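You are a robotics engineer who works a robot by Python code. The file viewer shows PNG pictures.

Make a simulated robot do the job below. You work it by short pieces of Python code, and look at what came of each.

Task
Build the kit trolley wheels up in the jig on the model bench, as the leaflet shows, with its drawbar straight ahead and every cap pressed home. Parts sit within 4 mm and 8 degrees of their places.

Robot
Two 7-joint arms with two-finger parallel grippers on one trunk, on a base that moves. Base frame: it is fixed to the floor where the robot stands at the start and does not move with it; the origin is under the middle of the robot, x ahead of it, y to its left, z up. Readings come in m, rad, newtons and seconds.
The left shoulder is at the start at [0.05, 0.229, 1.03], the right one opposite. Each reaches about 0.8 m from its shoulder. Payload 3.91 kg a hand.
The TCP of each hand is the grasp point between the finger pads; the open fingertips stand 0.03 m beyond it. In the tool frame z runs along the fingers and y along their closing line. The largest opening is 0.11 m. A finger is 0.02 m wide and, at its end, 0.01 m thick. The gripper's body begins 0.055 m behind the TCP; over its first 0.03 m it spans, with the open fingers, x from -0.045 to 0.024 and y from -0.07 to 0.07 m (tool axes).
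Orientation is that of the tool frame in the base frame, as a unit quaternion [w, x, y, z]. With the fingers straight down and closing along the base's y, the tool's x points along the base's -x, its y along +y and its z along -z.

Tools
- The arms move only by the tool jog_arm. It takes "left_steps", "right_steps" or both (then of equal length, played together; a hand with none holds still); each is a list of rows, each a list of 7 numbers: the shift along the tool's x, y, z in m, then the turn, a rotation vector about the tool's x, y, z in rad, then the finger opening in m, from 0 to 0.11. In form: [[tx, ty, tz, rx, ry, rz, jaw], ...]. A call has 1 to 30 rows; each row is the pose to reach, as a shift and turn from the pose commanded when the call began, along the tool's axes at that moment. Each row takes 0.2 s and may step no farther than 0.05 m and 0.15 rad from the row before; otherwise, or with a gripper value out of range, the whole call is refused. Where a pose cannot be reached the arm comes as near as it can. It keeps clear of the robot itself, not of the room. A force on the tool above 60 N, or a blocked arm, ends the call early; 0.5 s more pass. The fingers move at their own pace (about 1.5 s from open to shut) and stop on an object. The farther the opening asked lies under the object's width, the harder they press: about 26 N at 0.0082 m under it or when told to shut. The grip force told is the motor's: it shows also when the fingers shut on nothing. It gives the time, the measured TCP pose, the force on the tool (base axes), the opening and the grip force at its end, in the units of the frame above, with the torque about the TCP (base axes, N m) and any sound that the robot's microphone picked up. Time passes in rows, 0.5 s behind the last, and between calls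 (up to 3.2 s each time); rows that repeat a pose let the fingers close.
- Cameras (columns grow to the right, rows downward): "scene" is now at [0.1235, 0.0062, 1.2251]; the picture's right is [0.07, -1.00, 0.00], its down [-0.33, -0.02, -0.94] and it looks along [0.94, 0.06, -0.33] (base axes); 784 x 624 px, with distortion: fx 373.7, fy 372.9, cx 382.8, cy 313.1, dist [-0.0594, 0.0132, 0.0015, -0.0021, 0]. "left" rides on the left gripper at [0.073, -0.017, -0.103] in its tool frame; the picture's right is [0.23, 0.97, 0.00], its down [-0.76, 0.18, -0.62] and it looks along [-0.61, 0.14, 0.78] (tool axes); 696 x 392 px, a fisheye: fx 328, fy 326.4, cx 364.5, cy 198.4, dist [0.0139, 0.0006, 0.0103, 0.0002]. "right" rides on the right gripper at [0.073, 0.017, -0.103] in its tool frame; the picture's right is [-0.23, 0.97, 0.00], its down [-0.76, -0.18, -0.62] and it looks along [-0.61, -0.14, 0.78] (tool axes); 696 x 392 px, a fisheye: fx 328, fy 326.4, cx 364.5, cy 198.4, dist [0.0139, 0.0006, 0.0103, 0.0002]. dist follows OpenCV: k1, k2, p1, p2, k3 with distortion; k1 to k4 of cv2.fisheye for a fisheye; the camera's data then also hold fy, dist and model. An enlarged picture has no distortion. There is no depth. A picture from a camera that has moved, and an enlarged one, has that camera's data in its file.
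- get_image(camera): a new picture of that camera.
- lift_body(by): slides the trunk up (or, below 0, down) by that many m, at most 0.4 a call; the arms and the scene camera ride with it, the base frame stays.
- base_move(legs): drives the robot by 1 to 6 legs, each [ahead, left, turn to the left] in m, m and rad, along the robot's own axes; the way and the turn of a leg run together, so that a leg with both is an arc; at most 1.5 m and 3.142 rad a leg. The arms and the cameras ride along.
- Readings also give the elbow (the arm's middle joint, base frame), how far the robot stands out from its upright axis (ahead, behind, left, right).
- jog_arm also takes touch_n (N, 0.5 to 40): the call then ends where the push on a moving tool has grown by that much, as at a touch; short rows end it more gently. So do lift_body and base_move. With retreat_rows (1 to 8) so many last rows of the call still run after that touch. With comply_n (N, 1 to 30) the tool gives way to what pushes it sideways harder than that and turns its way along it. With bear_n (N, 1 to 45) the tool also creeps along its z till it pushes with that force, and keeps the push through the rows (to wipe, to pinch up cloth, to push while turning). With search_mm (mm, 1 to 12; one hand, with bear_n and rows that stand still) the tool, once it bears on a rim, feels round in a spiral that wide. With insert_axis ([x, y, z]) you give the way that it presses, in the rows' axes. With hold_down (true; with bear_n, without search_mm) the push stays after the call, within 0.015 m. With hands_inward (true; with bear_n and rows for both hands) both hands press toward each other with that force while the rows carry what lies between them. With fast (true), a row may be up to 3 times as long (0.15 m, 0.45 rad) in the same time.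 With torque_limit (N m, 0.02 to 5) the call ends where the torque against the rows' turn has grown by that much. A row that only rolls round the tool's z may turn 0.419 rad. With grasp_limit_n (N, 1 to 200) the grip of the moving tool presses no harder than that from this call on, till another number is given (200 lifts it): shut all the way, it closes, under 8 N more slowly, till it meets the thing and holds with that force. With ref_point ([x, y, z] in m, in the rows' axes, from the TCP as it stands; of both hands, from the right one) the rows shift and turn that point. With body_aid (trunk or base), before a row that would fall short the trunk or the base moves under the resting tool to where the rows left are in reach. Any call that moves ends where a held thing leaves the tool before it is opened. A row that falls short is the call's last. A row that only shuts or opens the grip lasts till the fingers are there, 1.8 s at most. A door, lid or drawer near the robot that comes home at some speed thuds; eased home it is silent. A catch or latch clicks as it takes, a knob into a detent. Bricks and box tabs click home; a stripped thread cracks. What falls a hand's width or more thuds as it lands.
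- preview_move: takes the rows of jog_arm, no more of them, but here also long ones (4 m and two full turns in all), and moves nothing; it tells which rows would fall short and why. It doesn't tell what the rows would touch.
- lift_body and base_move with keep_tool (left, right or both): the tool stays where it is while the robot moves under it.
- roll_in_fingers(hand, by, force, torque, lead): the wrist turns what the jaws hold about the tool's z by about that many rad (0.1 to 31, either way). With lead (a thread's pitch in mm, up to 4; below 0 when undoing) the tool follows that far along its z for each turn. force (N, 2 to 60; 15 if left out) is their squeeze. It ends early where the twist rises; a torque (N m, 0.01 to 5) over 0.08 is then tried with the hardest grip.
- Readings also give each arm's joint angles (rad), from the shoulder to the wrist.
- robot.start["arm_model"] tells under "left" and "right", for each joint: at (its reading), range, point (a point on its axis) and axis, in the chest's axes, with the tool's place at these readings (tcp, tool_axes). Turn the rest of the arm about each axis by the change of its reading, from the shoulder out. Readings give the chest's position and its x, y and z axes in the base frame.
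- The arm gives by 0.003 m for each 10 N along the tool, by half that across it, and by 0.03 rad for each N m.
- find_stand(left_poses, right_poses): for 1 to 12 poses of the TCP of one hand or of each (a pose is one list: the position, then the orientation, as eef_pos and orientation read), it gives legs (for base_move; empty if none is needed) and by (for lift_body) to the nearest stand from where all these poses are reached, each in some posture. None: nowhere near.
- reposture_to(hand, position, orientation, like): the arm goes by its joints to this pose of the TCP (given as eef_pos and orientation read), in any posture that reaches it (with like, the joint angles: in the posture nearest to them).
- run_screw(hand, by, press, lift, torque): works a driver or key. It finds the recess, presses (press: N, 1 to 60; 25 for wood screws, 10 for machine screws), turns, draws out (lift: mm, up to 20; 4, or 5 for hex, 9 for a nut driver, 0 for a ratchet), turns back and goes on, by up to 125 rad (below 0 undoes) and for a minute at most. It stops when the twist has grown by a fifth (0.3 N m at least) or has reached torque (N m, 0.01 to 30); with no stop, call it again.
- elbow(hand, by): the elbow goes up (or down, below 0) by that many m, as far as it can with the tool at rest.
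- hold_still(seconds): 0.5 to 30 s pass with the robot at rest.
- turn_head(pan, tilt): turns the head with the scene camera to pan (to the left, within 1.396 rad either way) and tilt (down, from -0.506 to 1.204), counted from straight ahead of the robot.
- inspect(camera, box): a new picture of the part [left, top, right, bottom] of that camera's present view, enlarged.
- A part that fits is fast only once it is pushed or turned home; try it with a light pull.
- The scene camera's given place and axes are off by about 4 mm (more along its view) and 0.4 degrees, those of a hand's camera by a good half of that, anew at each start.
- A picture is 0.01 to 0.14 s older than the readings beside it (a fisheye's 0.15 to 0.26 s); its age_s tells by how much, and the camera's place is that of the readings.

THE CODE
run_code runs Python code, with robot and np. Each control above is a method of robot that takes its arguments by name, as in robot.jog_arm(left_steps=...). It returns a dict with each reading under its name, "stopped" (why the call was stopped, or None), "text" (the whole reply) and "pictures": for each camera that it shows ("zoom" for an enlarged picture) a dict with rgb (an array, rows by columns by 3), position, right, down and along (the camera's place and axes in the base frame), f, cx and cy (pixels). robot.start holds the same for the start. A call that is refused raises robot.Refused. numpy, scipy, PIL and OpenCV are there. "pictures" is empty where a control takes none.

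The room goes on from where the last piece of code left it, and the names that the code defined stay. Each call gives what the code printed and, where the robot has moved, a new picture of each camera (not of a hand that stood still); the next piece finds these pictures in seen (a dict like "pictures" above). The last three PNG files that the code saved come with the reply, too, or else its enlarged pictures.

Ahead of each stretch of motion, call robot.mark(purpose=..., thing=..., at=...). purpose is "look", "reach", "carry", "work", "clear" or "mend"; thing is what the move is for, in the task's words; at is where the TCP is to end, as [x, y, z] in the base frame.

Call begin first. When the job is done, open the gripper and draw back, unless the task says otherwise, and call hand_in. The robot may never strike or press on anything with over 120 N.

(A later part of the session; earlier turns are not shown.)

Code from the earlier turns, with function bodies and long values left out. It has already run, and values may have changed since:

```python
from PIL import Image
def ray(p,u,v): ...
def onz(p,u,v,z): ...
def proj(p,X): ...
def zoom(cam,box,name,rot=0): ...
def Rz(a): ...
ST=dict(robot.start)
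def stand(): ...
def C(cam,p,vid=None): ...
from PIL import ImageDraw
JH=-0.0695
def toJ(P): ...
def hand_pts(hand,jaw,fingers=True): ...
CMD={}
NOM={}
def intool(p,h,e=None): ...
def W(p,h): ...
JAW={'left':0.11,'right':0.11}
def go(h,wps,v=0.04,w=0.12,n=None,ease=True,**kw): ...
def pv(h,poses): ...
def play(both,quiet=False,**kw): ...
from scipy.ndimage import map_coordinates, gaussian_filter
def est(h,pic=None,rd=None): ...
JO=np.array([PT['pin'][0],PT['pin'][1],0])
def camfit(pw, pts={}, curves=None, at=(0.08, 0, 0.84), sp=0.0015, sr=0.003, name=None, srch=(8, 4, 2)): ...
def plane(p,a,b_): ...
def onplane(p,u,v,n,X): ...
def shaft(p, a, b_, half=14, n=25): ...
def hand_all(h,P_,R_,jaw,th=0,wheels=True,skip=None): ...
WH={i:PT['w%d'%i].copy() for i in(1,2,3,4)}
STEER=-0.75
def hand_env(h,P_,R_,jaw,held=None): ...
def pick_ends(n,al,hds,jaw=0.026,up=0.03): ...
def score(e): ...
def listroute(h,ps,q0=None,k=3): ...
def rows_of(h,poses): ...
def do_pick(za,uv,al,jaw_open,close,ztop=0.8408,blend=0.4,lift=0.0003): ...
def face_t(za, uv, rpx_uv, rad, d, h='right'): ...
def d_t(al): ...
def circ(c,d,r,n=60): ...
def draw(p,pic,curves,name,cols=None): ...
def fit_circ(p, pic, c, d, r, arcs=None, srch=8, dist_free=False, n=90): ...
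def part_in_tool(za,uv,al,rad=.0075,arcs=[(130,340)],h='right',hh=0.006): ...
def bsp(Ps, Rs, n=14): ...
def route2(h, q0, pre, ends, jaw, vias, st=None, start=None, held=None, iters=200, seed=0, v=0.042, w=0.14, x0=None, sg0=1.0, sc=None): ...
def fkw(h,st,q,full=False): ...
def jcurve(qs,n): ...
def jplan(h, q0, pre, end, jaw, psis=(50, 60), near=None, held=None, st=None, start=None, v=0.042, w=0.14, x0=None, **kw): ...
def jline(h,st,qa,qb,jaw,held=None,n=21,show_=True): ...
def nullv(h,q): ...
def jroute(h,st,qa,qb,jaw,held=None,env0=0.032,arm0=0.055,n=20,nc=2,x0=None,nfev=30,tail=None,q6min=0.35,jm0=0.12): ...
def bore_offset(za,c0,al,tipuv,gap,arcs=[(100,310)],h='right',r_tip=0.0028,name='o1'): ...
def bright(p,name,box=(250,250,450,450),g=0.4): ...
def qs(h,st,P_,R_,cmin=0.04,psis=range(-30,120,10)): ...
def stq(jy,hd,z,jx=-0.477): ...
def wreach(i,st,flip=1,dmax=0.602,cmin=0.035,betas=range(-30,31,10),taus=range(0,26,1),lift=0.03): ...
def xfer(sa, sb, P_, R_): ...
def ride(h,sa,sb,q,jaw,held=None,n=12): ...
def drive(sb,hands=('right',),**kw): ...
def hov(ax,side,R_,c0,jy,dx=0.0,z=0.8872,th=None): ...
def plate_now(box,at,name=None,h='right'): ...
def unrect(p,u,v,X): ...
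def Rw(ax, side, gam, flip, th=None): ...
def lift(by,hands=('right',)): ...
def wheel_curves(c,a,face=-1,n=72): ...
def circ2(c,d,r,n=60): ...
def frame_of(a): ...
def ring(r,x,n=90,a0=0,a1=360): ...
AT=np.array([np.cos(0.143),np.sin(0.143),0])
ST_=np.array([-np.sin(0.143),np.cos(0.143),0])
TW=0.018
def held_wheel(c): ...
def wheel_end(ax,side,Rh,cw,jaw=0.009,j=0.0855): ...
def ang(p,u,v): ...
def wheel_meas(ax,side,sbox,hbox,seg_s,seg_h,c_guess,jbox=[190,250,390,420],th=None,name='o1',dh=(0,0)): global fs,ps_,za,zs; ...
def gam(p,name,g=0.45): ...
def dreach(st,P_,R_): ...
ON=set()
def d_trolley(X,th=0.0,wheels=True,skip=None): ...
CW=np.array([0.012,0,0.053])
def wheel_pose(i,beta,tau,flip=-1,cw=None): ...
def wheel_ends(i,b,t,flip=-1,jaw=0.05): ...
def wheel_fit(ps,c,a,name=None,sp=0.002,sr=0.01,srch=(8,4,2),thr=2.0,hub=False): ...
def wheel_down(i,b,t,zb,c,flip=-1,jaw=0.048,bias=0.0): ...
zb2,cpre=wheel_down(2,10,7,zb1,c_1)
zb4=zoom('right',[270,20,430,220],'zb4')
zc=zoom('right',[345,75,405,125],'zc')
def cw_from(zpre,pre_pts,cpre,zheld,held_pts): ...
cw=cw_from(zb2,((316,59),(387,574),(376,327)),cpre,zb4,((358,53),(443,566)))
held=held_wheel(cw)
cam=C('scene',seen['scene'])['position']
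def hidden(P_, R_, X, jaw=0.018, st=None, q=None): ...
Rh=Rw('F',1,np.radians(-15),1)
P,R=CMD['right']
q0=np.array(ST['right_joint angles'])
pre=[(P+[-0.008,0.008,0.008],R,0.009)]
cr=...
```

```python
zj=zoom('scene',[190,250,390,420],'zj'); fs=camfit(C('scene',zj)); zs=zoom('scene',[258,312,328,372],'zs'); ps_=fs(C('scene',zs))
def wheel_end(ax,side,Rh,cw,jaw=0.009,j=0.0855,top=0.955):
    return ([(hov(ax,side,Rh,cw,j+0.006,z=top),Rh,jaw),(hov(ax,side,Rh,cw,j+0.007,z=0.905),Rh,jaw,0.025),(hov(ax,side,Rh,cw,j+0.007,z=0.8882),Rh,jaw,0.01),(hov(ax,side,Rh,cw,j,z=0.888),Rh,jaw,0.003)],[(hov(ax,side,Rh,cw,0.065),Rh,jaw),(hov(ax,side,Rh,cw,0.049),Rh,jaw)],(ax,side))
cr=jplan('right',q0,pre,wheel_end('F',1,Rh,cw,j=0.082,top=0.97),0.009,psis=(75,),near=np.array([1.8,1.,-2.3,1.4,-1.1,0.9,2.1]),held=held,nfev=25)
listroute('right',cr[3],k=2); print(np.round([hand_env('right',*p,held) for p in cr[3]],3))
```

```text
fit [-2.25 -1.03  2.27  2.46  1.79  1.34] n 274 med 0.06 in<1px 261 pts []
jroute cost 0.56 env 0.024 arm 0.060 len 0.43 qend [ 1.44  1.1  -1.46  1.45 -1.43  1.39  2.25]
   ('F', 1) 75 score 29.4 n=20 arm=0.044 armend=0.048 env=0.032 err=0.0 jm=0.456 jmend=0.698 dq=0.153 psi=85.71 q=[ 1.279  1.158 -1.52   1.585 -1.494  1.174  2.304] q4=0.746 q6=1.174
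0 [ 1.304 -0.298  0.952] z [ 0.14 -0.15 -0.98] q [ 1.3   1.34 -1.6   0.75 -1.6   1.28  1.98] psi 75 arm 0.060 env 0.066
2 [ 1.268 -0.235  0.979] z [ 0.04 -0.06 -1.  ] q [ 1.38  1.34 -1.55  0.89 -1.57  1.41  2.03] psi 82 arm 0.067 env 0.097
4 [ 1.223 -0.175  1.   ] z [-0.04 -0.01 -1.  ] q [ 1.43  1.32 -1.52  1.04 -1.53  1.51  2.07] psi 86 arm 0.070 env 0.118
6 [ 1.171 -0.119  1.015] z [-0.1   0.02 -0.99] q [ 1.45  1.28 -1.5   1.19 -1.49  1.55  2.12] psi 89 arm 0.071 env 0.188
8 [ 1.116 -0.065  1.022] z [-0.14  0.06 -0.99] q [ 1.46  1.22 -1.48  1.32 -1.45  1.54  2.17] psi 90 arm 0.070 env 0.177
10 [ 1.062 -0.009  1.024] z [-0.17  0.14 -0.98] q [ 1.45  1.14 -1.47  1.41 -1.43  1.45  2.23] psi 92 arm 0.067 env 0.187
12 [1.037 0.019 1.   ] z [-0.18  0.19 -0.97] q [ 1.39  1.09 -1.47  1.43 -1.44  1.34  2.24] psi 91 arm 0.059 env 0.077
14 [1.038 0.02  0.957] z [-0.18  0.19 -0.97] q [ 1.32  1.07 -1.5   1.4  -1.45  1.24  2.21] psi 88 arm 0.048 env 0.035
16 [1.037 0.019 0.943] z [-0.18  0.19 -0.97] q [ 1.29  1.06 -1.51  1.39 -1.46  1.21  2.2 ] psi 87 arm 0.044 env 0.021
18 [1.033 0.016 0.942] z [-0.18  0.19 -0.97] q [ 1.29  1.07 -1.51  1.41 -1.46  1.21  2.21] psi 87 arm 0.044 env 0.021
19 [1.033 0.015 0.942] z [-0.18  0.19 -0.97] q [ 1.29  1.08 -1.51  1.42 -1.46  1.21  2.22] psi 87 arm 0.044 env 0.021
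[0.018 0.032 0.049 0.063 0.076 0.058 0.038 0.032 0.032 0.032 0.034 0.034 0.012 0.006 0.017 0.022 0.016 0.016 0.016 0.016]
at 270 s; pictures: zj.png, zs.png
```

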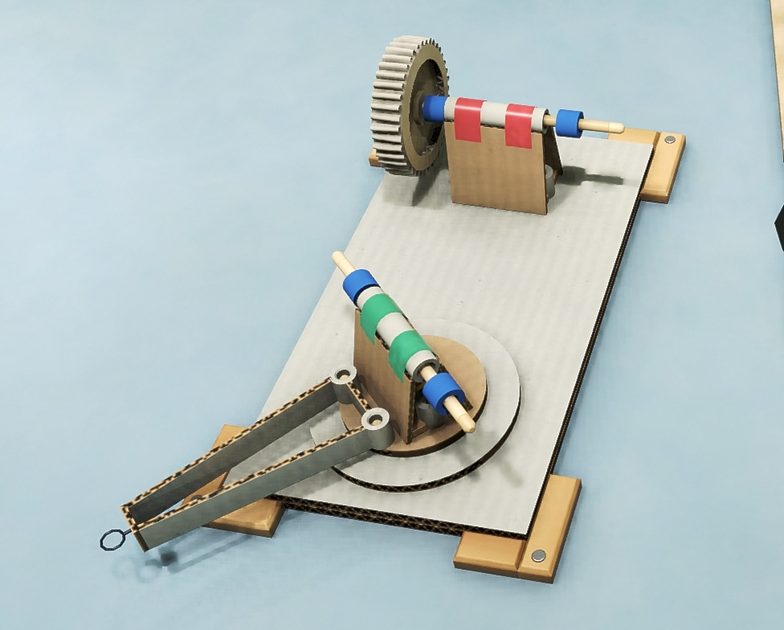

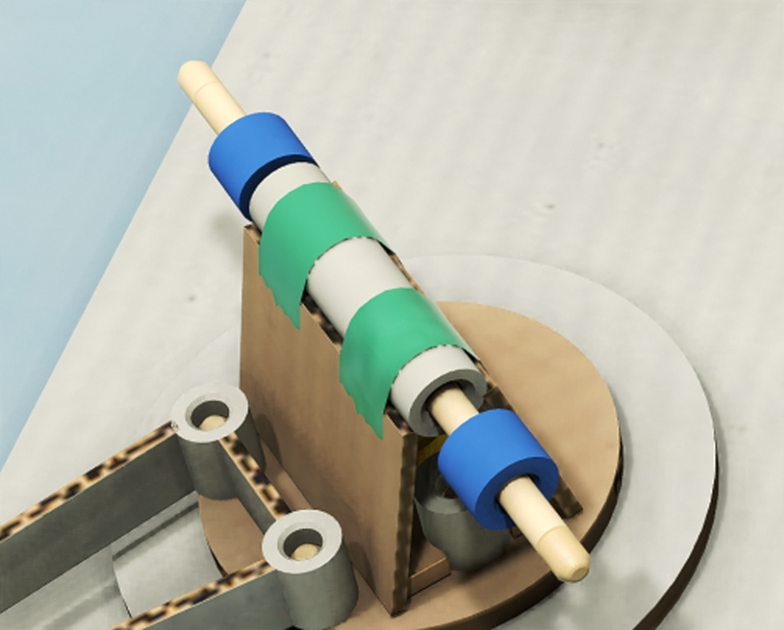

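```python
a1,b1=shaft(zs,(200,85),(225,117),half=24); a2,b2=shaft(zs,(525,505),(558,548),half=30)
Q=np.array([toJ(onz(ps_,*x,0.8872)) for x in (a1,b1,a2,b2,(574,569),(190,72))]); dd=Q[0]-Q[3]; th=np.arctan2(-dd[0],dd[1]); print('steer',th, (Q@Rz(th))[:,:2])
if abs(th-STEER)<0.01:
    pv('right',cr[3]); r=play({'right':cr[3]})
    zj=zoom('scene',[190,250,390,420],'zj'); zs=zoom('scene',[240,285,310,355],'zs'); za=zoom('right',[300,20,480,200],'za')
```

```text
shaft width [34.  36.5 36.8] scatter 0.08
shaft width [38.8 39.2 37.8] scatter 0.07
steer -0.7434564077369745 [[ 0.0001  0.0603]
 [ 0.0001  0.0508]
 [ 0.0001 -0.0534]
 [ 0.0001 -0.0638]
 [-0.0001 -0.0688]
 [-0.0001  0.0641]]
every row is in reach
right P=[1.0337 0.0142 0.9406] w=0.0178 g=24.9 F=[0.1, 0.0, 0.5] T=[-0.04, 0.0, 0.01] q=[ 1.33  1.07 -1.56  1.41 -1.44  1.2   2.21] psi=85 armclr=0.047 zc=1.229 cmd=[1.0327 0.015  0.9424] dP=[ 1.  -0.8 -1.8] dR=[-0.003 -0.003  0.002]
at 274 s; pictures: scene, right, zj.png, zs.png, za.png
```

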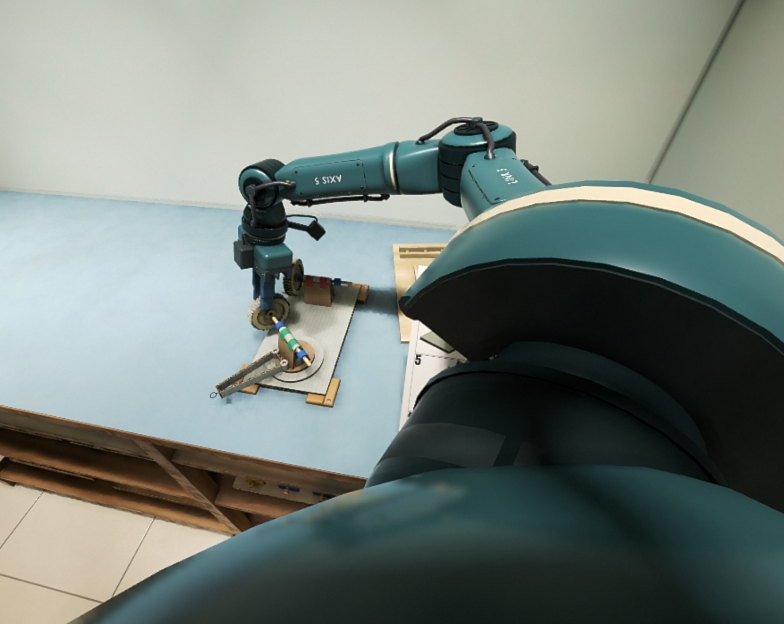

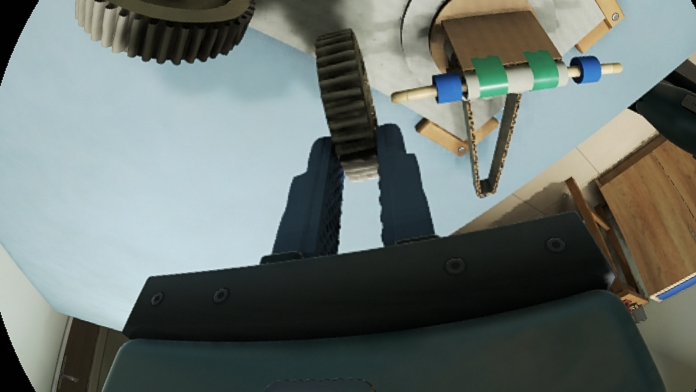

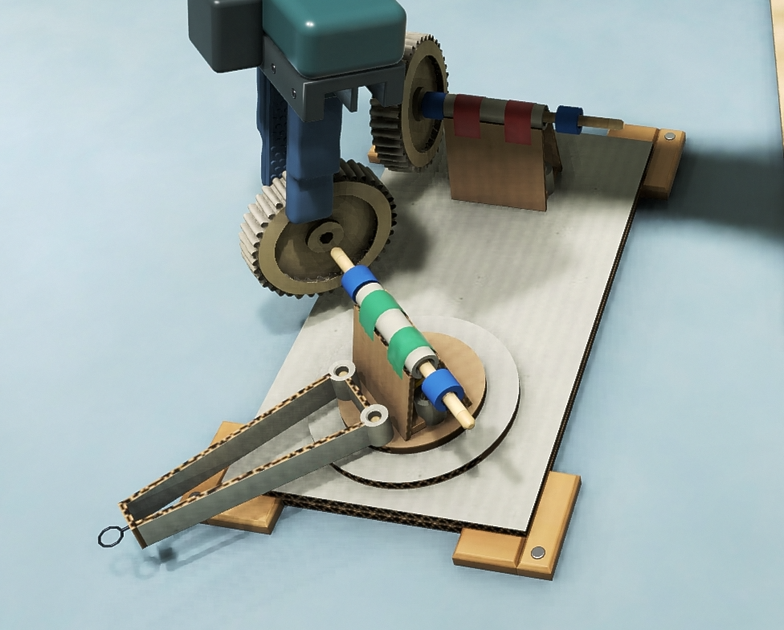

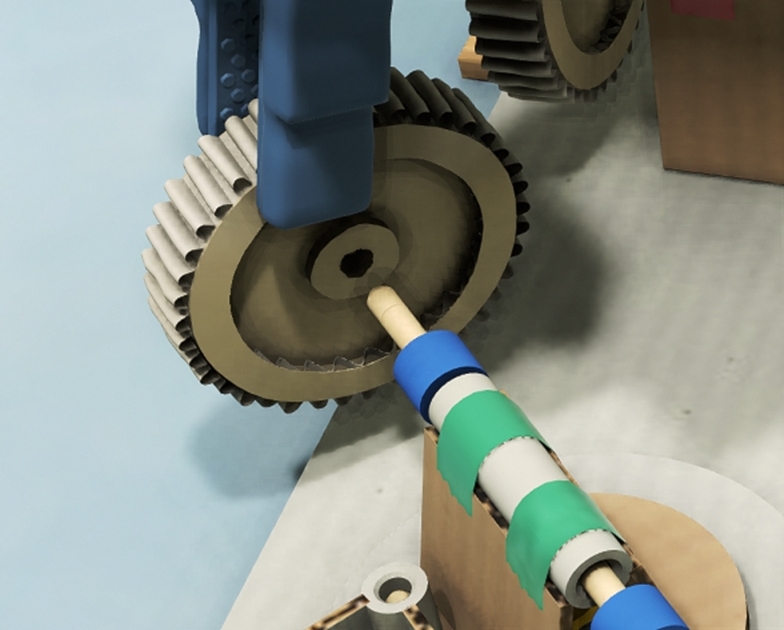

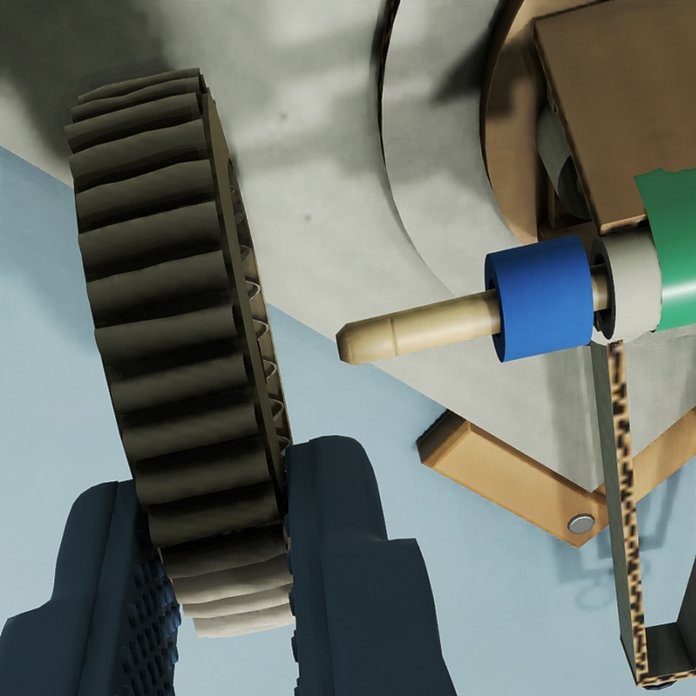

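```python
src='''
def dark_centre(p,uv,rad=26):
    im=gaussian_filter(p['rgb'].astype(np.float32).mean(2),0.7); u,v=np.round(uv).astype(int); yy,xx=np.mgrid[v-rad:v+rad+1,u-rad:u+rad+1]; s=im[yy,xx]; m=(xx-u)**2+(yy-v)**2<=rad*rad
    lo=np.percentile(s[(xx-u)**2+(yy-v)**2<=(rad/3)**2],50); hi=np.percentile(s[m],70); from scipy.ndimage import label,binary_fill_holes
    lb,_=label((s<(lo+hi)/2)&m); k=binary_fill_holes(lb==lb[rad,rad]); print('bore px',k.sum(),'levels %.0f %.0f'%(lo,hi)); return np.array([xx[k].mean(),yy[k].mean()])
def two_view(zs,seg_s,hs,bore,za,seg_h,hh,Rb,cfun=None,face=1,yb=0.0086):
    # offset of the axle's line from the bore, across the axle, in the axle's frame
    ps_=(cfun or (lambda p:p))(C('scene',zs)); Pe,Re=est('right',za); pa=W(za,'right'); fc=Pe+Re@(cw+[0,face*yb,0])
    a,b=shaft(zs,*seg_s,half=hs); n,d=plane(ps_,a,b); o,dr=ray(ps_,*bore); Xb=o+dr*((fc-o)@dr); N=[n@Rb]; E=[d-n@Xb]
    im=Image.fromarray(np.clip(255*(zs['rgb']/255.)**0.6,0,255).astype(np.uint8)); D=ImageDraw.Draw(im); D.line([*(a+3*(a-b)),*(b+3*(b-a))],fill=(255,0,255)); D.ellipse([bore[0]-2,bore[1]-2,bore[0]+2,bore[1]+2],outline=(0,255,0)); im.save('o1.png')
    a,b=shaft(za,*seg_h,half=hh); n,d=plane(pa,a,b); N.append(n@Rb); E.append(d-n@fc)
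    im=Image.fromarray(np.clip(255*(za['rgb']/255.)**0.6,0,255).astype(np.uint8)); D=ImageDraw.Draw(im); D.line([*(a+2*(a-b)),*(b+2*(b-a))],fill=(255,0,255)); u,v=proj(pa,fc)[0]; D.ellipse([u-3,v-3,u+3,v+3],outline=(0,255,0)); im.save('o2.png')
    N=np.array(N); off=np.linalg.solve(N[:,[0,2]],E); print('normals',np.round(N,3).tolist(),'dist',np.round(np.array(E)*1000,2),'move dx,dz',np.round(off*1000,2),'wheel axis',Re[:,1]@Rb); return off
'''
exec(src); STEER=-0.7435; RF=Rz(JH+STEER)
fs=camfit(C('scene',zj)); bore=dark_centre(zs,(356,262),24); print(bore)
off=two_view(zs,((387,305),(408,334)),22,bore,za,((360,342),(480,314)),32,RF,fs)
pa=intool(za,'right'); print('tip y',onplane(pa,338,347,np.array([-0.36,0,0.93]),cw))
ps_=fs(C('scene',zs)); Pe,Re=est('right',za); c_,a_=wheel_fit([ps_],Pe+Re@cw,Re[:,1],sp=0.002,sr=0.002,srch=(12,8,4,2)); print((c_-JO)@RF,(Pe+Re@cw-JO)@RF,a_@RF,'ring centre px',proj(ps_,c_+0.0086*a_))
```

```text
fit [-2.08 -0.98  1.91  3.47  1.41  1.17] n 249 med 0.05 in<1px 238 pts []
bore px 712 levels 4 66
[356.389  262.6419]
shaft width [29.8 30.  30. ] scatter 0.08
shaft width [42.2 42.5 43.5] scatter 0.12
normals [[-0.967, 0.001, -0.254], [-0.807, -0.004, 0.591]] dist [0.47 0.73] move dx,dz [-0.6   0.41] wheel axis [-0.0035 -1.     -0.0009]
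tip y [0.0122 0.0196 0.0527]
fit [ 0.39  1.95  0.28  0.15 -0.16 -1.89] n 128 med 0.46 in<1px 114 pts []
[0.0009 0.0839 0.8863] [0.002  0.0823 0.8861] [-0.0054 -1.     -0.0011] ring centre px [[359.0528 265.042 ]]
at 274 s; pictures: o1.png, o2.png
```

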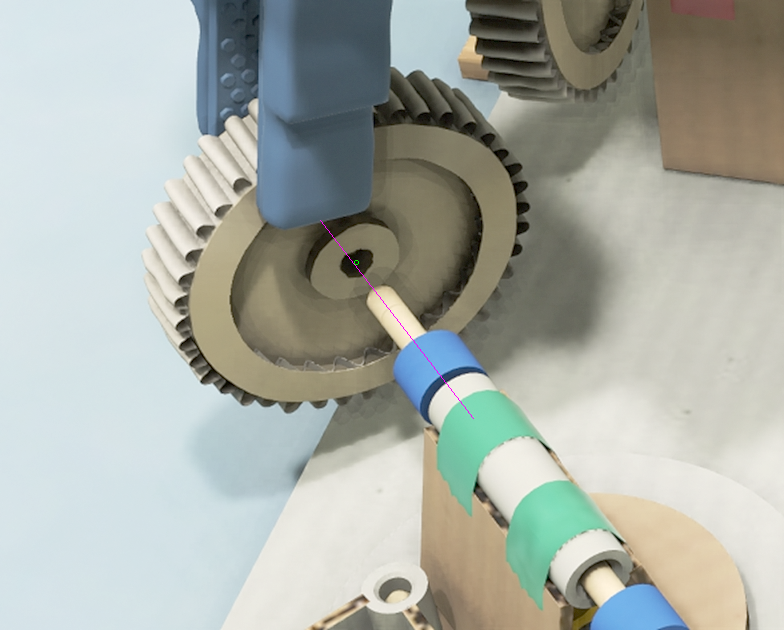

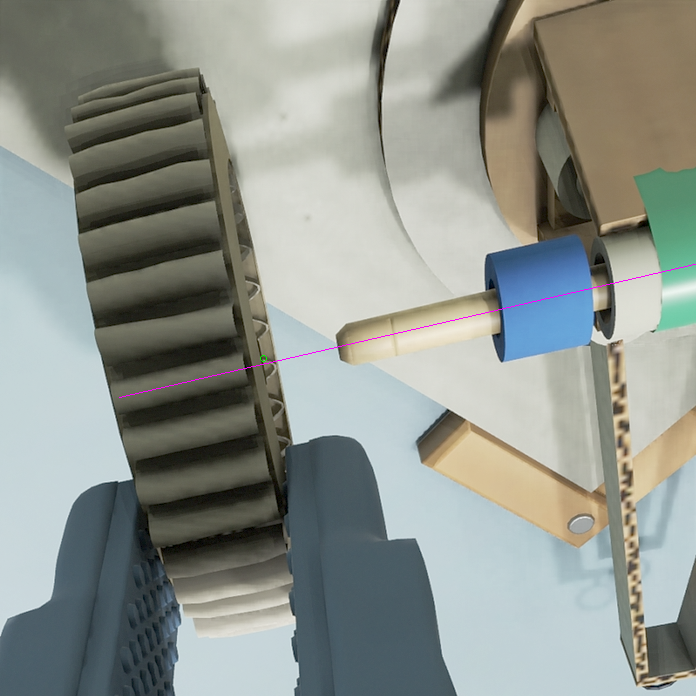

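```python
P,R=CMD['right']
P1=P+RF@np.array([-0.0006,-0.004,0.0007]); P2=P1+RF@np.array([0,-0.0055,0])
r=go('right',[(P1,R,None,0.004),(P2,R,None,0.002)])
zs=zoom('scene',[240,285,310,355],'zs'); za=zoom('right',[300,20,480,200],'za')
def ring_meas(zs,guess,Rb,O,cfun):
    p=cfun(C('scene',zs)); Pe,Re=est('right',za); c_,a_=wheel_fit([p],O+Rb@np.array(guess),Re[:,1],sp=0.002,sr=0.002,srch=(10,6,3,2)); s=np.sign((p['position']-c_)@a_)
    return (c_-O)@Rb,proj(p,c_+s*0.0086*a_)[0]
fs=camfit(C('scene',zoom('scene',[190,250,390,420],'zj')))
cs,uv=ring_meas(zs,[0.0003,0.0744,0.887],RF,JO,fs); print(cs,uv); bore=uv+[-2.66,-2.4]
off=two_view(zs,((389,308),(408,334)),22,bore,za,((300,355),(420,328)),34,RF,fs)
```

```text
right P=[1.0247 0.0095 0.9419] w=0.0178 g=25.2 F=[0.5, 0.2, -0.1] T=[0.01, -0.01, -0.05] q=[ 1.33  1.1  -1.56  1.47 -1.45  1.19  2.24] psi=85 armclr=0.049 zc=1.229 cmd=[1.0254 0.0089 0.9431] dP=[-0.7  0.6 -1.2] dR=[-0.003 -0.003  0.002]
fit [-2.12 -0.96  1.95  3.27  2.05  1.41] n 247 med 0.05 in<1px 231 pts []
fit [ 0.03 -0.22  0.37 -0.    0.   -1.86] n 123 med 0.41 in<1px 106 pts []
[0.0005 0.0743 0.8874] [377.0067 289.7136]
shaft width [28.5 22.2 29.8] scatter 0.14
shaft width [42.  42.8 44.2] scatter 0.12
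normals [[-0.966, -0.003, -0.258], [-0.812, -0.002, 0.584]] dist [ 0.38 -0.61] move dx,dz [-0.08 -1.16] wheel axis [-0.0039 -1.      0.0005]
at 276 s; pictures: scene, right, zj.png, o1.png, o2.png
```

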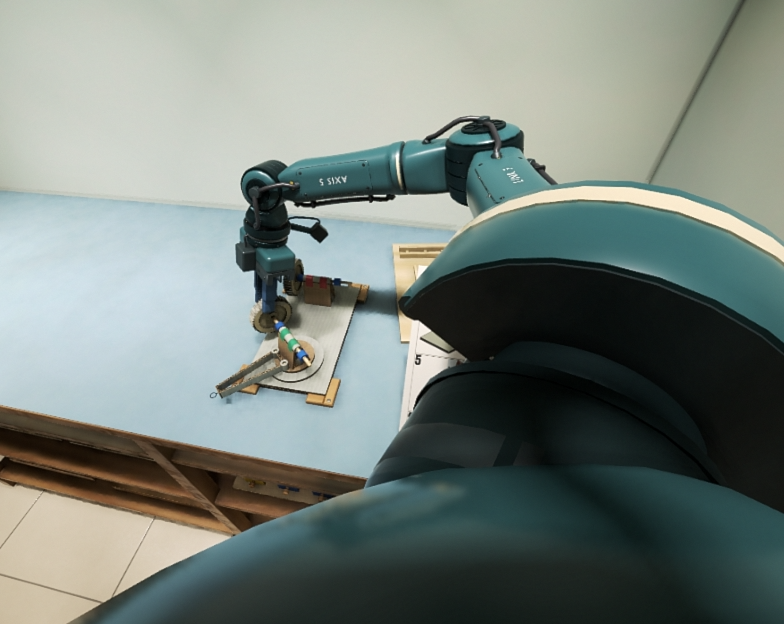

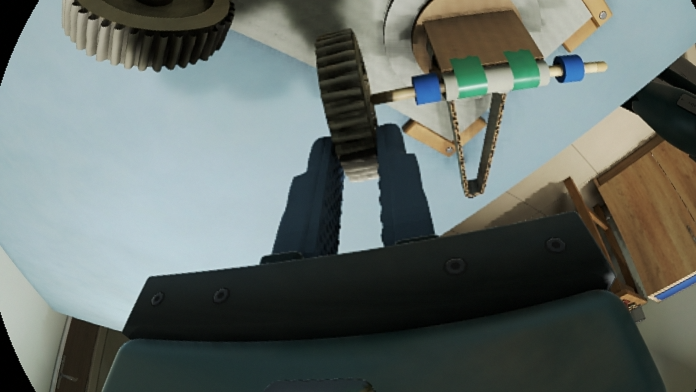

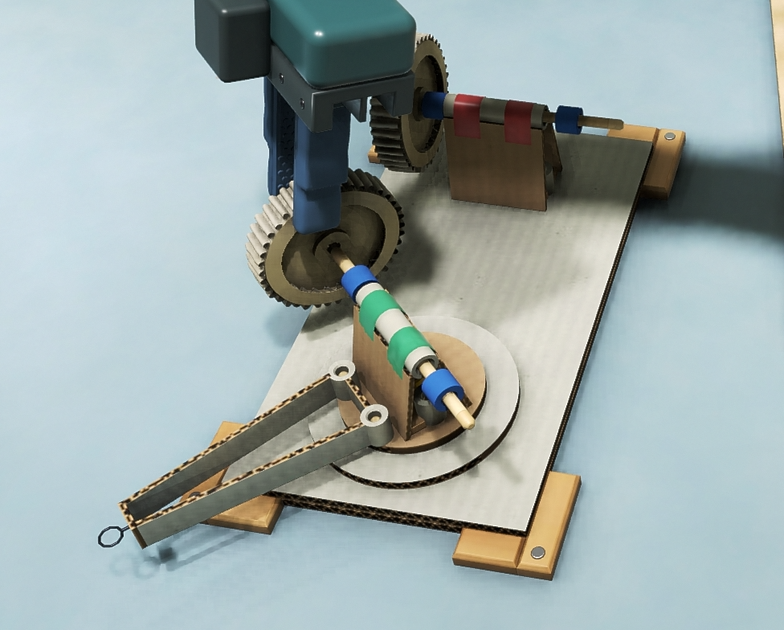

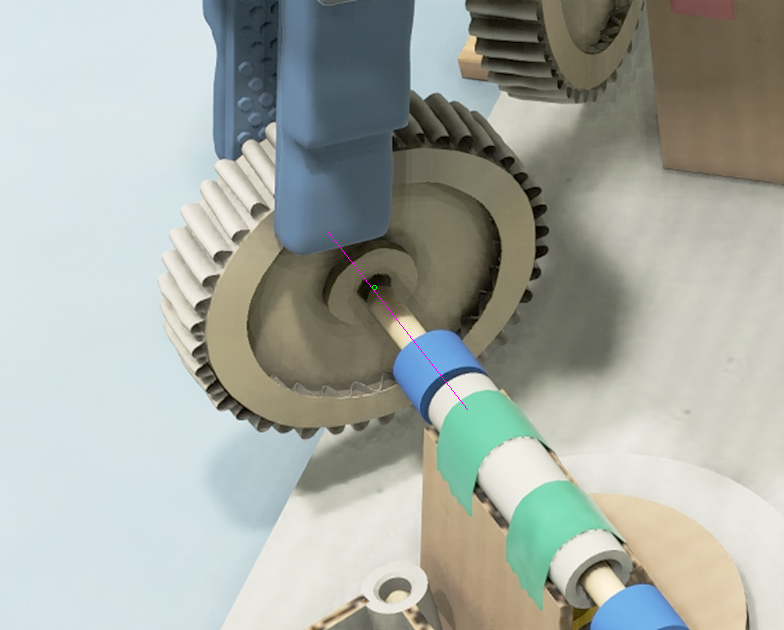

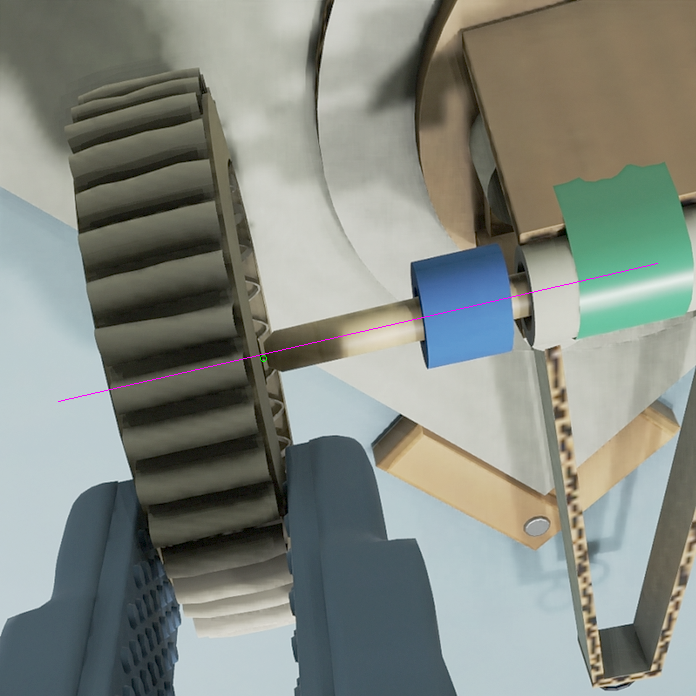

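```python
P,R=CMD['right']
P1=P+RF@np.array([-0.0001,-0.0003,-0.0006]); P2=P1+RF@np.array([0,-0.0055,0])
r=go('right',[(P1,R,None,0.0006),(P2,R,None,0.0012)])
zs=zoom('scene',[245,295,330,375],'zs'); za=zoom('right',[300,20,480,200],'za')
```

```text
right P=[1.0199 0.0052 0.9424] w=0.0178 g=24.8 F=[-0.5, 0.3, 0.8] T=[-0.02, -0.06, 0.01] q=[ 1.33  1.11 -1.56  1.5  -1.46  1.18  2.25] psi=85 armclr=0.048 zc=1.229 cmd=[1.0211 0.005  0.9425] dP=[-1.2  0.2 -0.1] dR=[-0.005 -0.002  0.004]
at 278 s; pictures: scene, right, zs.png, za.png
```

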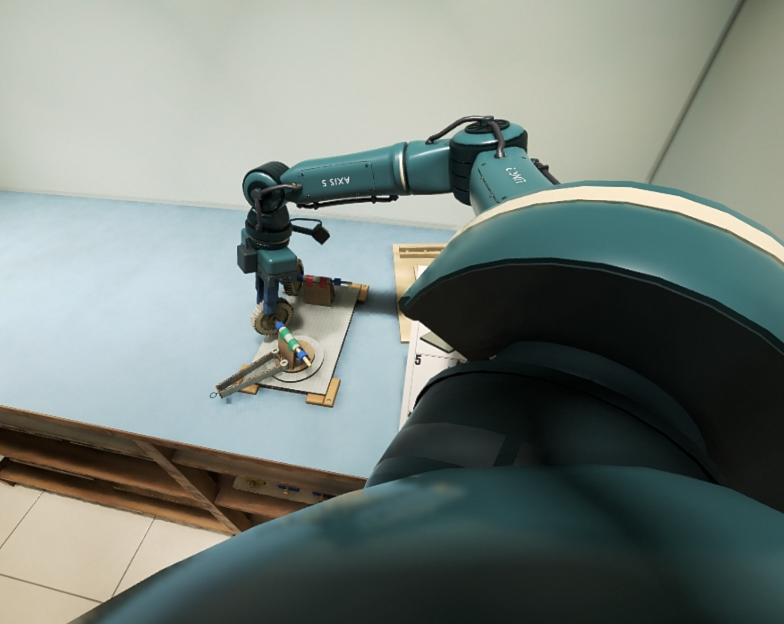

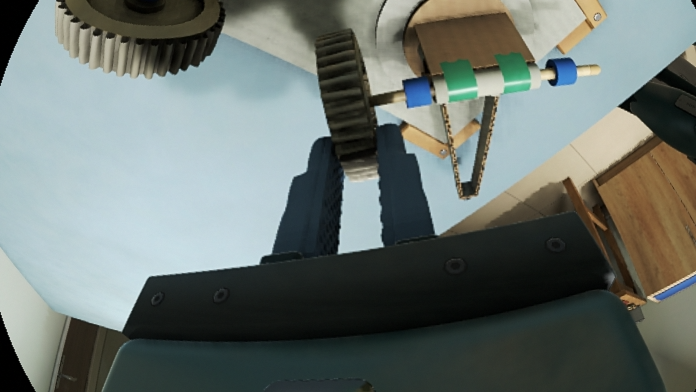

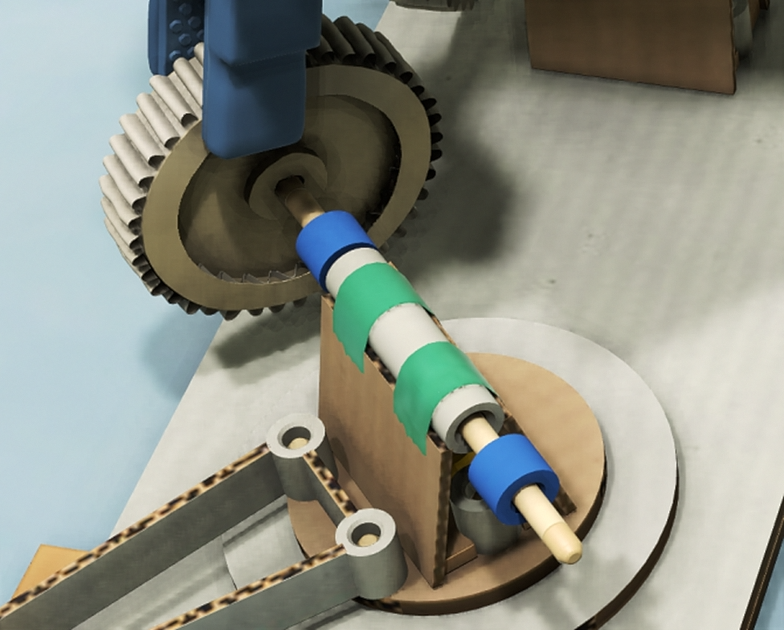

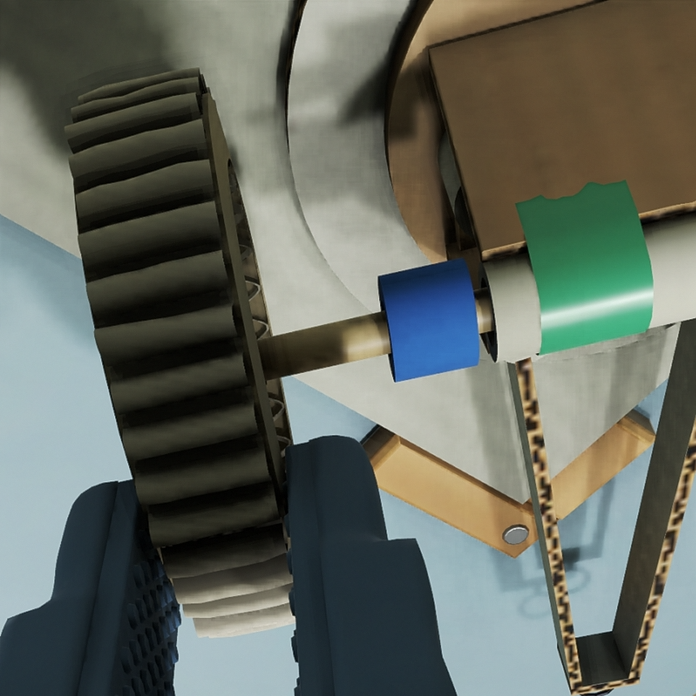

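```python
pa=intool(za,'right'); nn=np.array([-0.36,0,0.93]); ys=[onplane(pa,*uv,nn,cw)[1] for uv in ((385,333),(474,313),(490,310))]; print(ys)
L=ys[0]-0.009+(ys[2]-ys[1])-0.0005; print(L)
P,R=CMD['right']
r=go('right',[(P+RF@np.array([0,-L+0.004,0]),R,None,0.003),(P+RF@np.array([0,-L,0]),R,None,0.0015)],touch_n=3)
zs=zoom('scene',[245,295,330,375],'zs'); za=zoom('right',[300,20,480,200],'za')
```

```text
[np.float64(0.026543977851853036), np.float64(0.03938807230981596), np.float64(0.041654048624644655)]
0.019309954166681728
right P=[ 1.0076 -0.0073  0.942 ] w=0.0178 g=25.0 F=[-0.2, 0.1, -0.7] T=[0.03, -0.04, 0.06] q=[ 1.32  1.16 -1.56  1.59 -1.48  1.17  2.3 ] psi=84 armclr=0.051 zc=1.229 cmd=[ 1.0071 -0.0083  0.9425] dP=[ 0.5  1.  -0.5] dR=[-0.001 -0.003  0.002]
at 280 s; pictures: scene, right, zs.png, za.png
```

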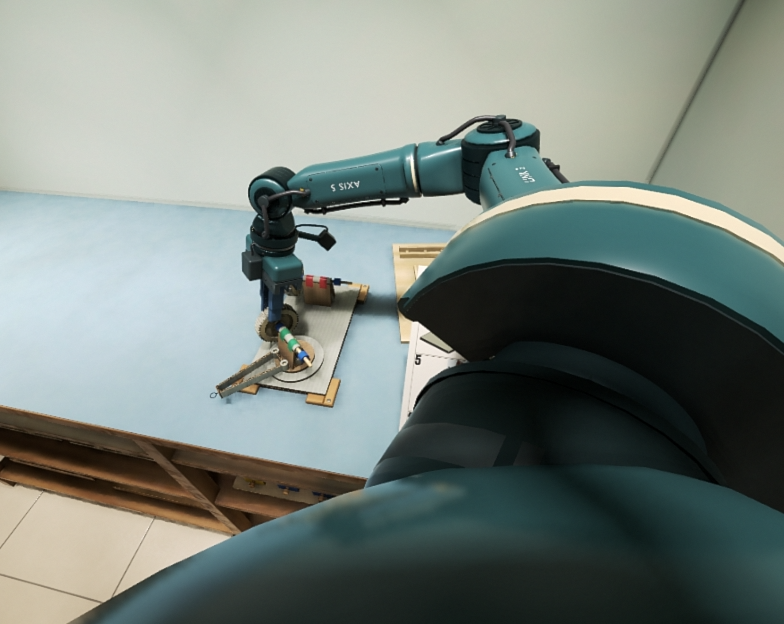

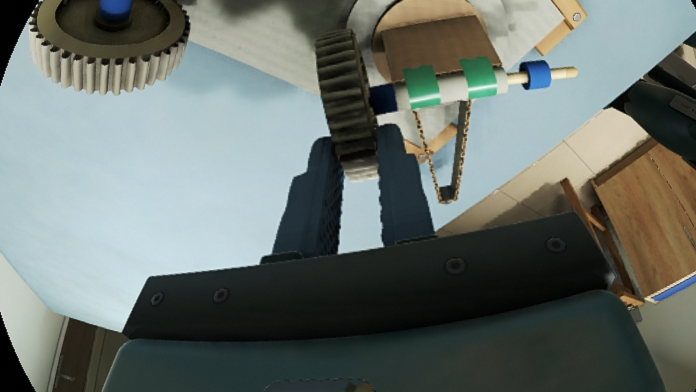

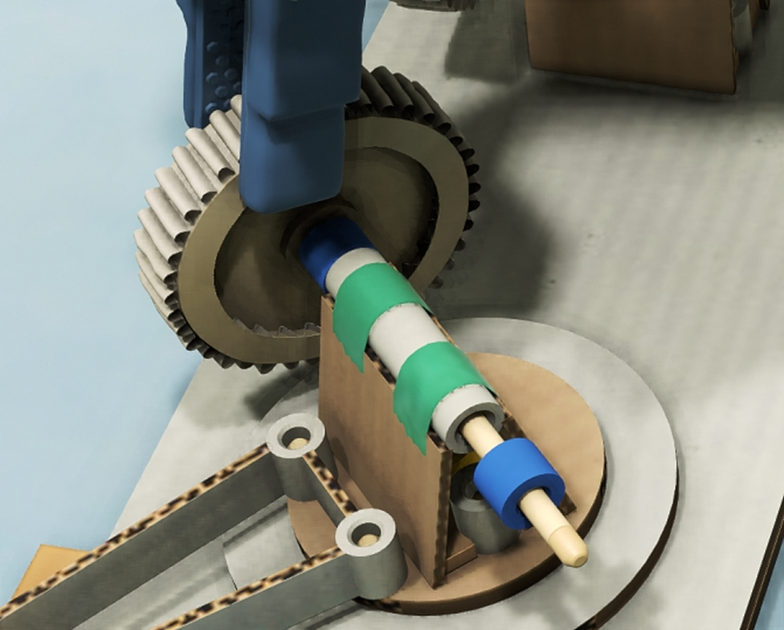

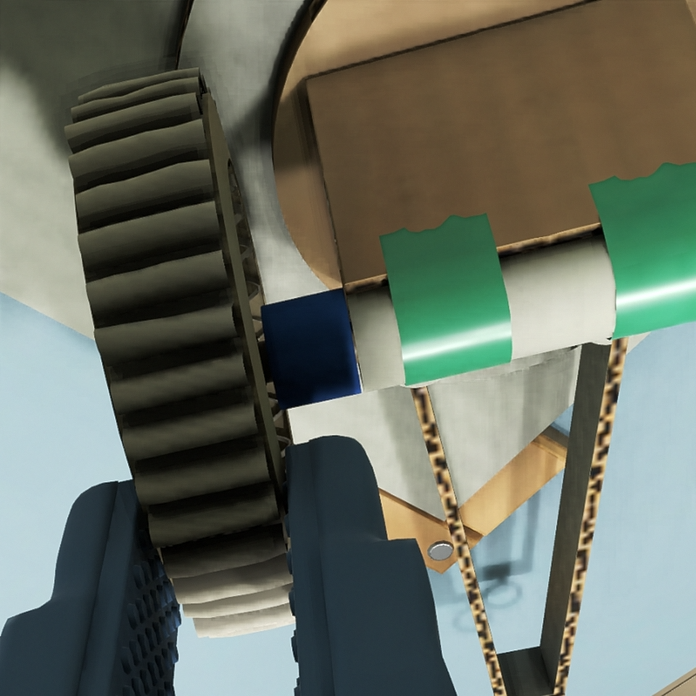

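```python
ON.add(('F',1)); CMD['right']=(CMD['right'][0]+[0,0,-0.0005],CMD['right'][1])
WH[3]=WH[3]-0.001*AT; WH[4]=WH[4]-0.001*AT
P,R=CMD['right']; q0=np.array(ST['right_joint angles']); JAW['right']=0.027
pre=[(P-0.014*R[:,2],R,0.028,0.012),(P-0.04*R[:,2],R,0.03)]
print(dreach(stand(),*wheel_pose(3,np.radians(15),np.radians(9))))
cr=jplan('right',q0,pre,wheel_ends(3,15,9),0.05,psis=(70,),near=np.array([1.3,1.4,-1.6,0.7,-1.5,1.2,1.9]),nfev=20,arm0=0.06)
JAW['right']=0.009; ps=cr[3]; listroute('right',ps,k=2)
if cr[2]['env']>0.025 and cr[2]['arm']>0.035 and cr[2]['err']<0.001:
    pv('right',[(P,R,0.027)]+ps)
    robot.mark(purpose='clear',thing='wheel on the front axle',at=[float(x) for x in pre[-1][0]])
    r=play({'right':[(P,R,0.027)]+ps[:3]})
    Pg,Rg=wheel_pose(3,np.radians(15),np.radians(9))
    robot.mark(purpose='reach',thing='third wheel in the tray',at=[float(x) for x in Pg])
    r=play({'right':ps[3:]})
    zj=zoom('scene',[190,250,390,420],'zj')
    zb1=zoom('right',[285,5,415,155],'zb1'); pw1=W(zb1,'right'); c_1,a_1=wheel_fit([pw1],WH[3]+TW/2*AT,AT,name='o1',srch=(14,8,4,2),sr=0.005); print(c_1,(c_1-WH[3]-TW/2*AT)@np.stack([AT,ST_,[0,0,1]],1),a_1)
```

```text
0.598420266760141
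jroute cost 0.65 env 0.032 arm 0.059 len 0.47 qend [ 1.33  1.51 -1.63  0.84 -1.69  1.28  1.95]
   (3, 15, 9) 70 score 23.4 n=18 arm=0.047 armend=0.047 env=0.044 err=0.0 jm=0.508 jmend=0.508 dq=0.088 psi=61.562 q=[ 1.141  1.348 -1.683  0.543 -1.456  1.11   1.803] q4=0.543 q6=1.11
0 [ 1.008 -0.009  0.947] z [-0.18  0.19 -0.97] q [ 1.33  1.17 -1.56  1.6  -1.48  1.18  2.31] psi 85 arm 0.051 env 0.006
2 [ 1.029 -0.03   0.979] z [-0.16  0.17 -0.97] q [ 1.38  1.24 -1.54  1.61 -1.45  1.28  2.29] psi 87 arm 0.060 env 0.027
4 [ 1.083 -0.084  0.973] z [-0.12  0.1  -0.99] q [ 1.38  1.33 -1.55  1.53 -1.46  1.34  2.24] psi 85 arm 0.064 env 0.050
6 [ 1.135 -0.14   0.969] z [-0.08  0.04 -1.  ] q [ 1.37  1.4  -1.57  1.43 -1.48  1.37  2.18] psi 83 arm 0.066 env 0.047
8 [ 1.185 -0.199  0.966] z [-0.03 -0.02 -1.  ] q [ 1.37  1.46 -1.58  1.31 -1.52  1.39  2.12] psi 81 arm 0.068 env 0.093
10 [ 1.231 -0.26   0.965] z [ 0.03 -0.08 -1.  ] q [ 1.36  1.5  -1.59  1.16 -1.57  1.38  2.06] psi 79 arm 0.070 env 0.096
12 [ 1.274 -0.323  0.967] z [ 0.1  -0.15 -0.98] q [ 1.34  1.51 -1.61  1.   -1.63  1.34  2.  ] psi 77 arm 0.070 env 0.087
14 [ 1.311 -0.381  0.97 ] z [ 0.19 -0.23 -0.95] q [ 1.32  1.5  -1.63  0.83 -1.68  1.27  1.95] psi 74 arm 0.068 env 0.045
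16 [ 1.319 -0.384  0.953] z [ 0.19 -0.23 -0.95] q [ 1.27  1.44 -1.65  0.72 -1.61  1.21  1.9 ] psi 70 arm 0.062 env 0.029
17 [ 1.321 -0.385  0.949] z [ 0.19 -0.23 -0.95] q [ 1.26  1.43 -1.66  0.7  -1.6   1.2   1.88] psi 69 arm 0.061 env 0.026
every row is in reach
right P=[ 1.0292 -0.0312  0.9775] w=0.0316 g=0.1 F=[1.2, -0.3, -0.2] T=[-0.01, 0.01, 0.01] q=[ 1.37  1.24 -1.53  1.61 -1.45  1.28  2.28] psi=88 armclr=0.057 zc=1.229 cmd=[ 1.0292 -0.0302  0.9787] dP=[-0.  -1.  -1.2] dR=[-0.001  0.001  0.004]
right P=[ 1.3198 -0.3849  0.9494] w=0.0499 g=0.0 F=[-0.2, 0.3, 0.7] T=[-0.01, -0.04, -0.02] q=[ 1.19  1.42 -1.57  0.67 -1.61  1.21  1.87] psi=71 armclr=0.060 zc=1.231 cmd=[ 1.3207 -0.3851  0.9492] dP=[-0.9  0.2  0.2] dR=[0.001 0.    0.001]
fit [-0.42  1.25  0.13  0.25 -1.55  1.66] n 131 med 0.46 in<1px 106 pts []
[ 1.341  -0.4158  0.8679] [-0.0002  0.0013  0.0001] [0.9896 0.1442 0.0016]
at 286 s; pictures: scene, right, zj.png, zb1.png, o1.png
```

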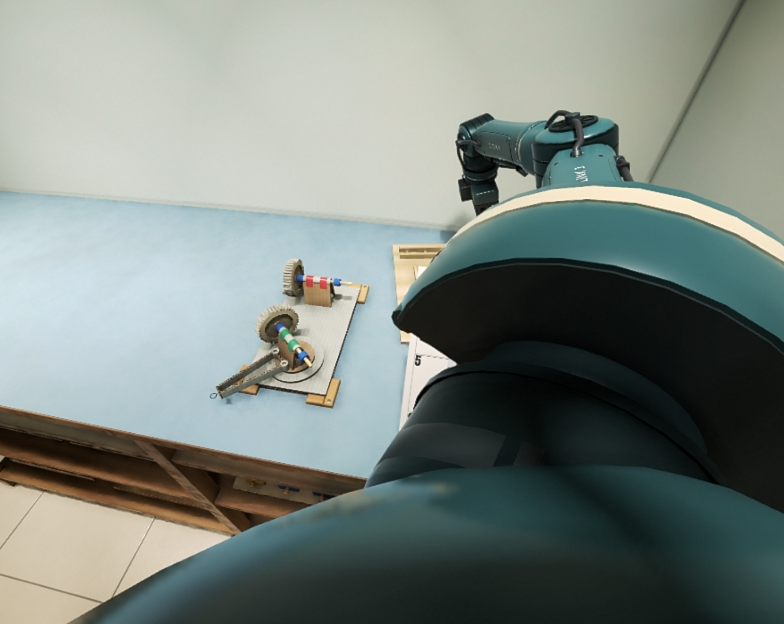

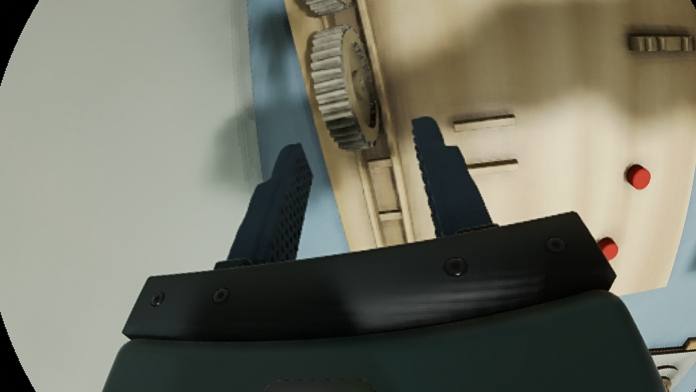

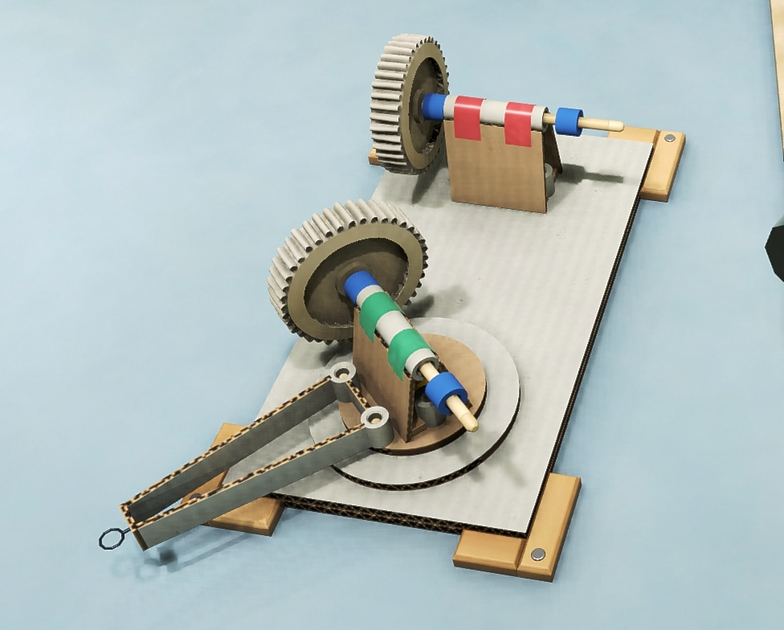

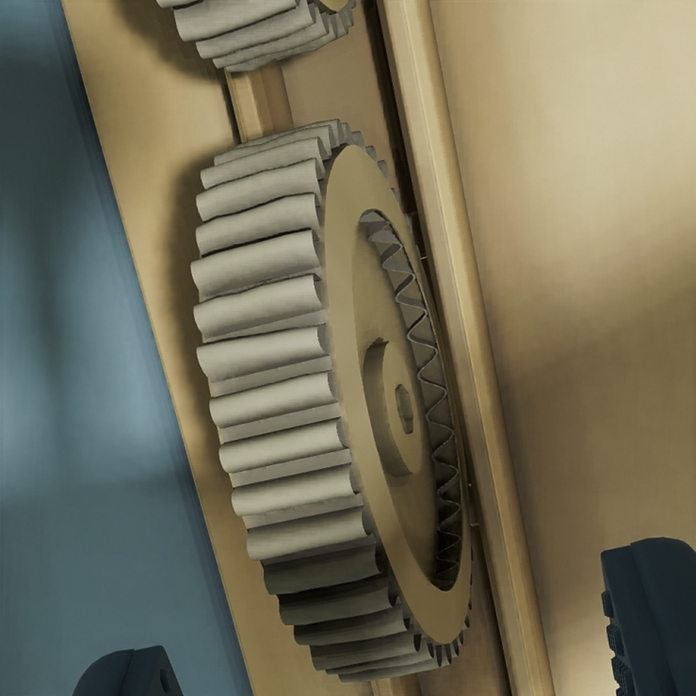

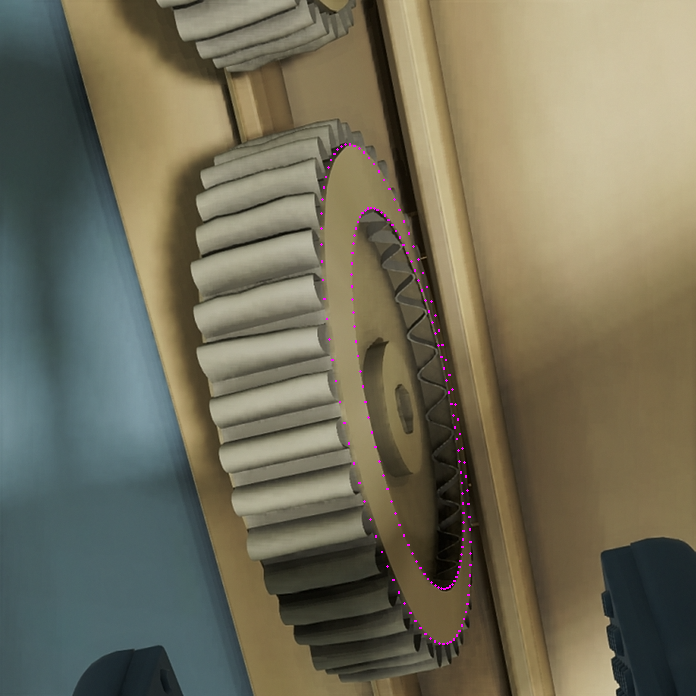

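```python
zb2,cpre=wheel_down(3,15,8.5,zb1,c_1,jaw=0.05)
```

```text
[ 1.3257 -0.3925  0.9151] [ 1.3261 -0.3924  0.9151]
sim n=7 end q=[ 1.08  1.33 -1.58  0.5  -1.49  1.13  1.78] psi 64..70 end 64  min arm 0.044 hand 0.038 err 0.0001
every row is in reach
right P=[ 1.3277 -0.3931  0.9147] w=0.0499 g=0.1 F=[0.2, -1.2, 0.5] T=[-0.04, 0.0, -0.02] q=[ 1.08  1.31 -1.57  0.47 -1.5   1.14  1.76] psi=65 armclr=0.042 zc=1.231 cmd=[ 1.3261 -0.3924  0.9151] dP=[ 1.6 -0.7 -0.4] dR=[ 0.    -0.002  0.001]
fit [ 0.96 -2.59 -1.6  -2.02 14.1   4.94] n 110 med 0.63 in<1px 80 pts []
[ 1.342  -0.4184  0.8663] in tool [ 0.0132 -0.0035  0.055 ] [-0.046  -0.9865  0.1569] plan [ 0.0119 -0.0047  0.0533]
at 287 s; pictures: scene, right, zb2.png, o1.png
```

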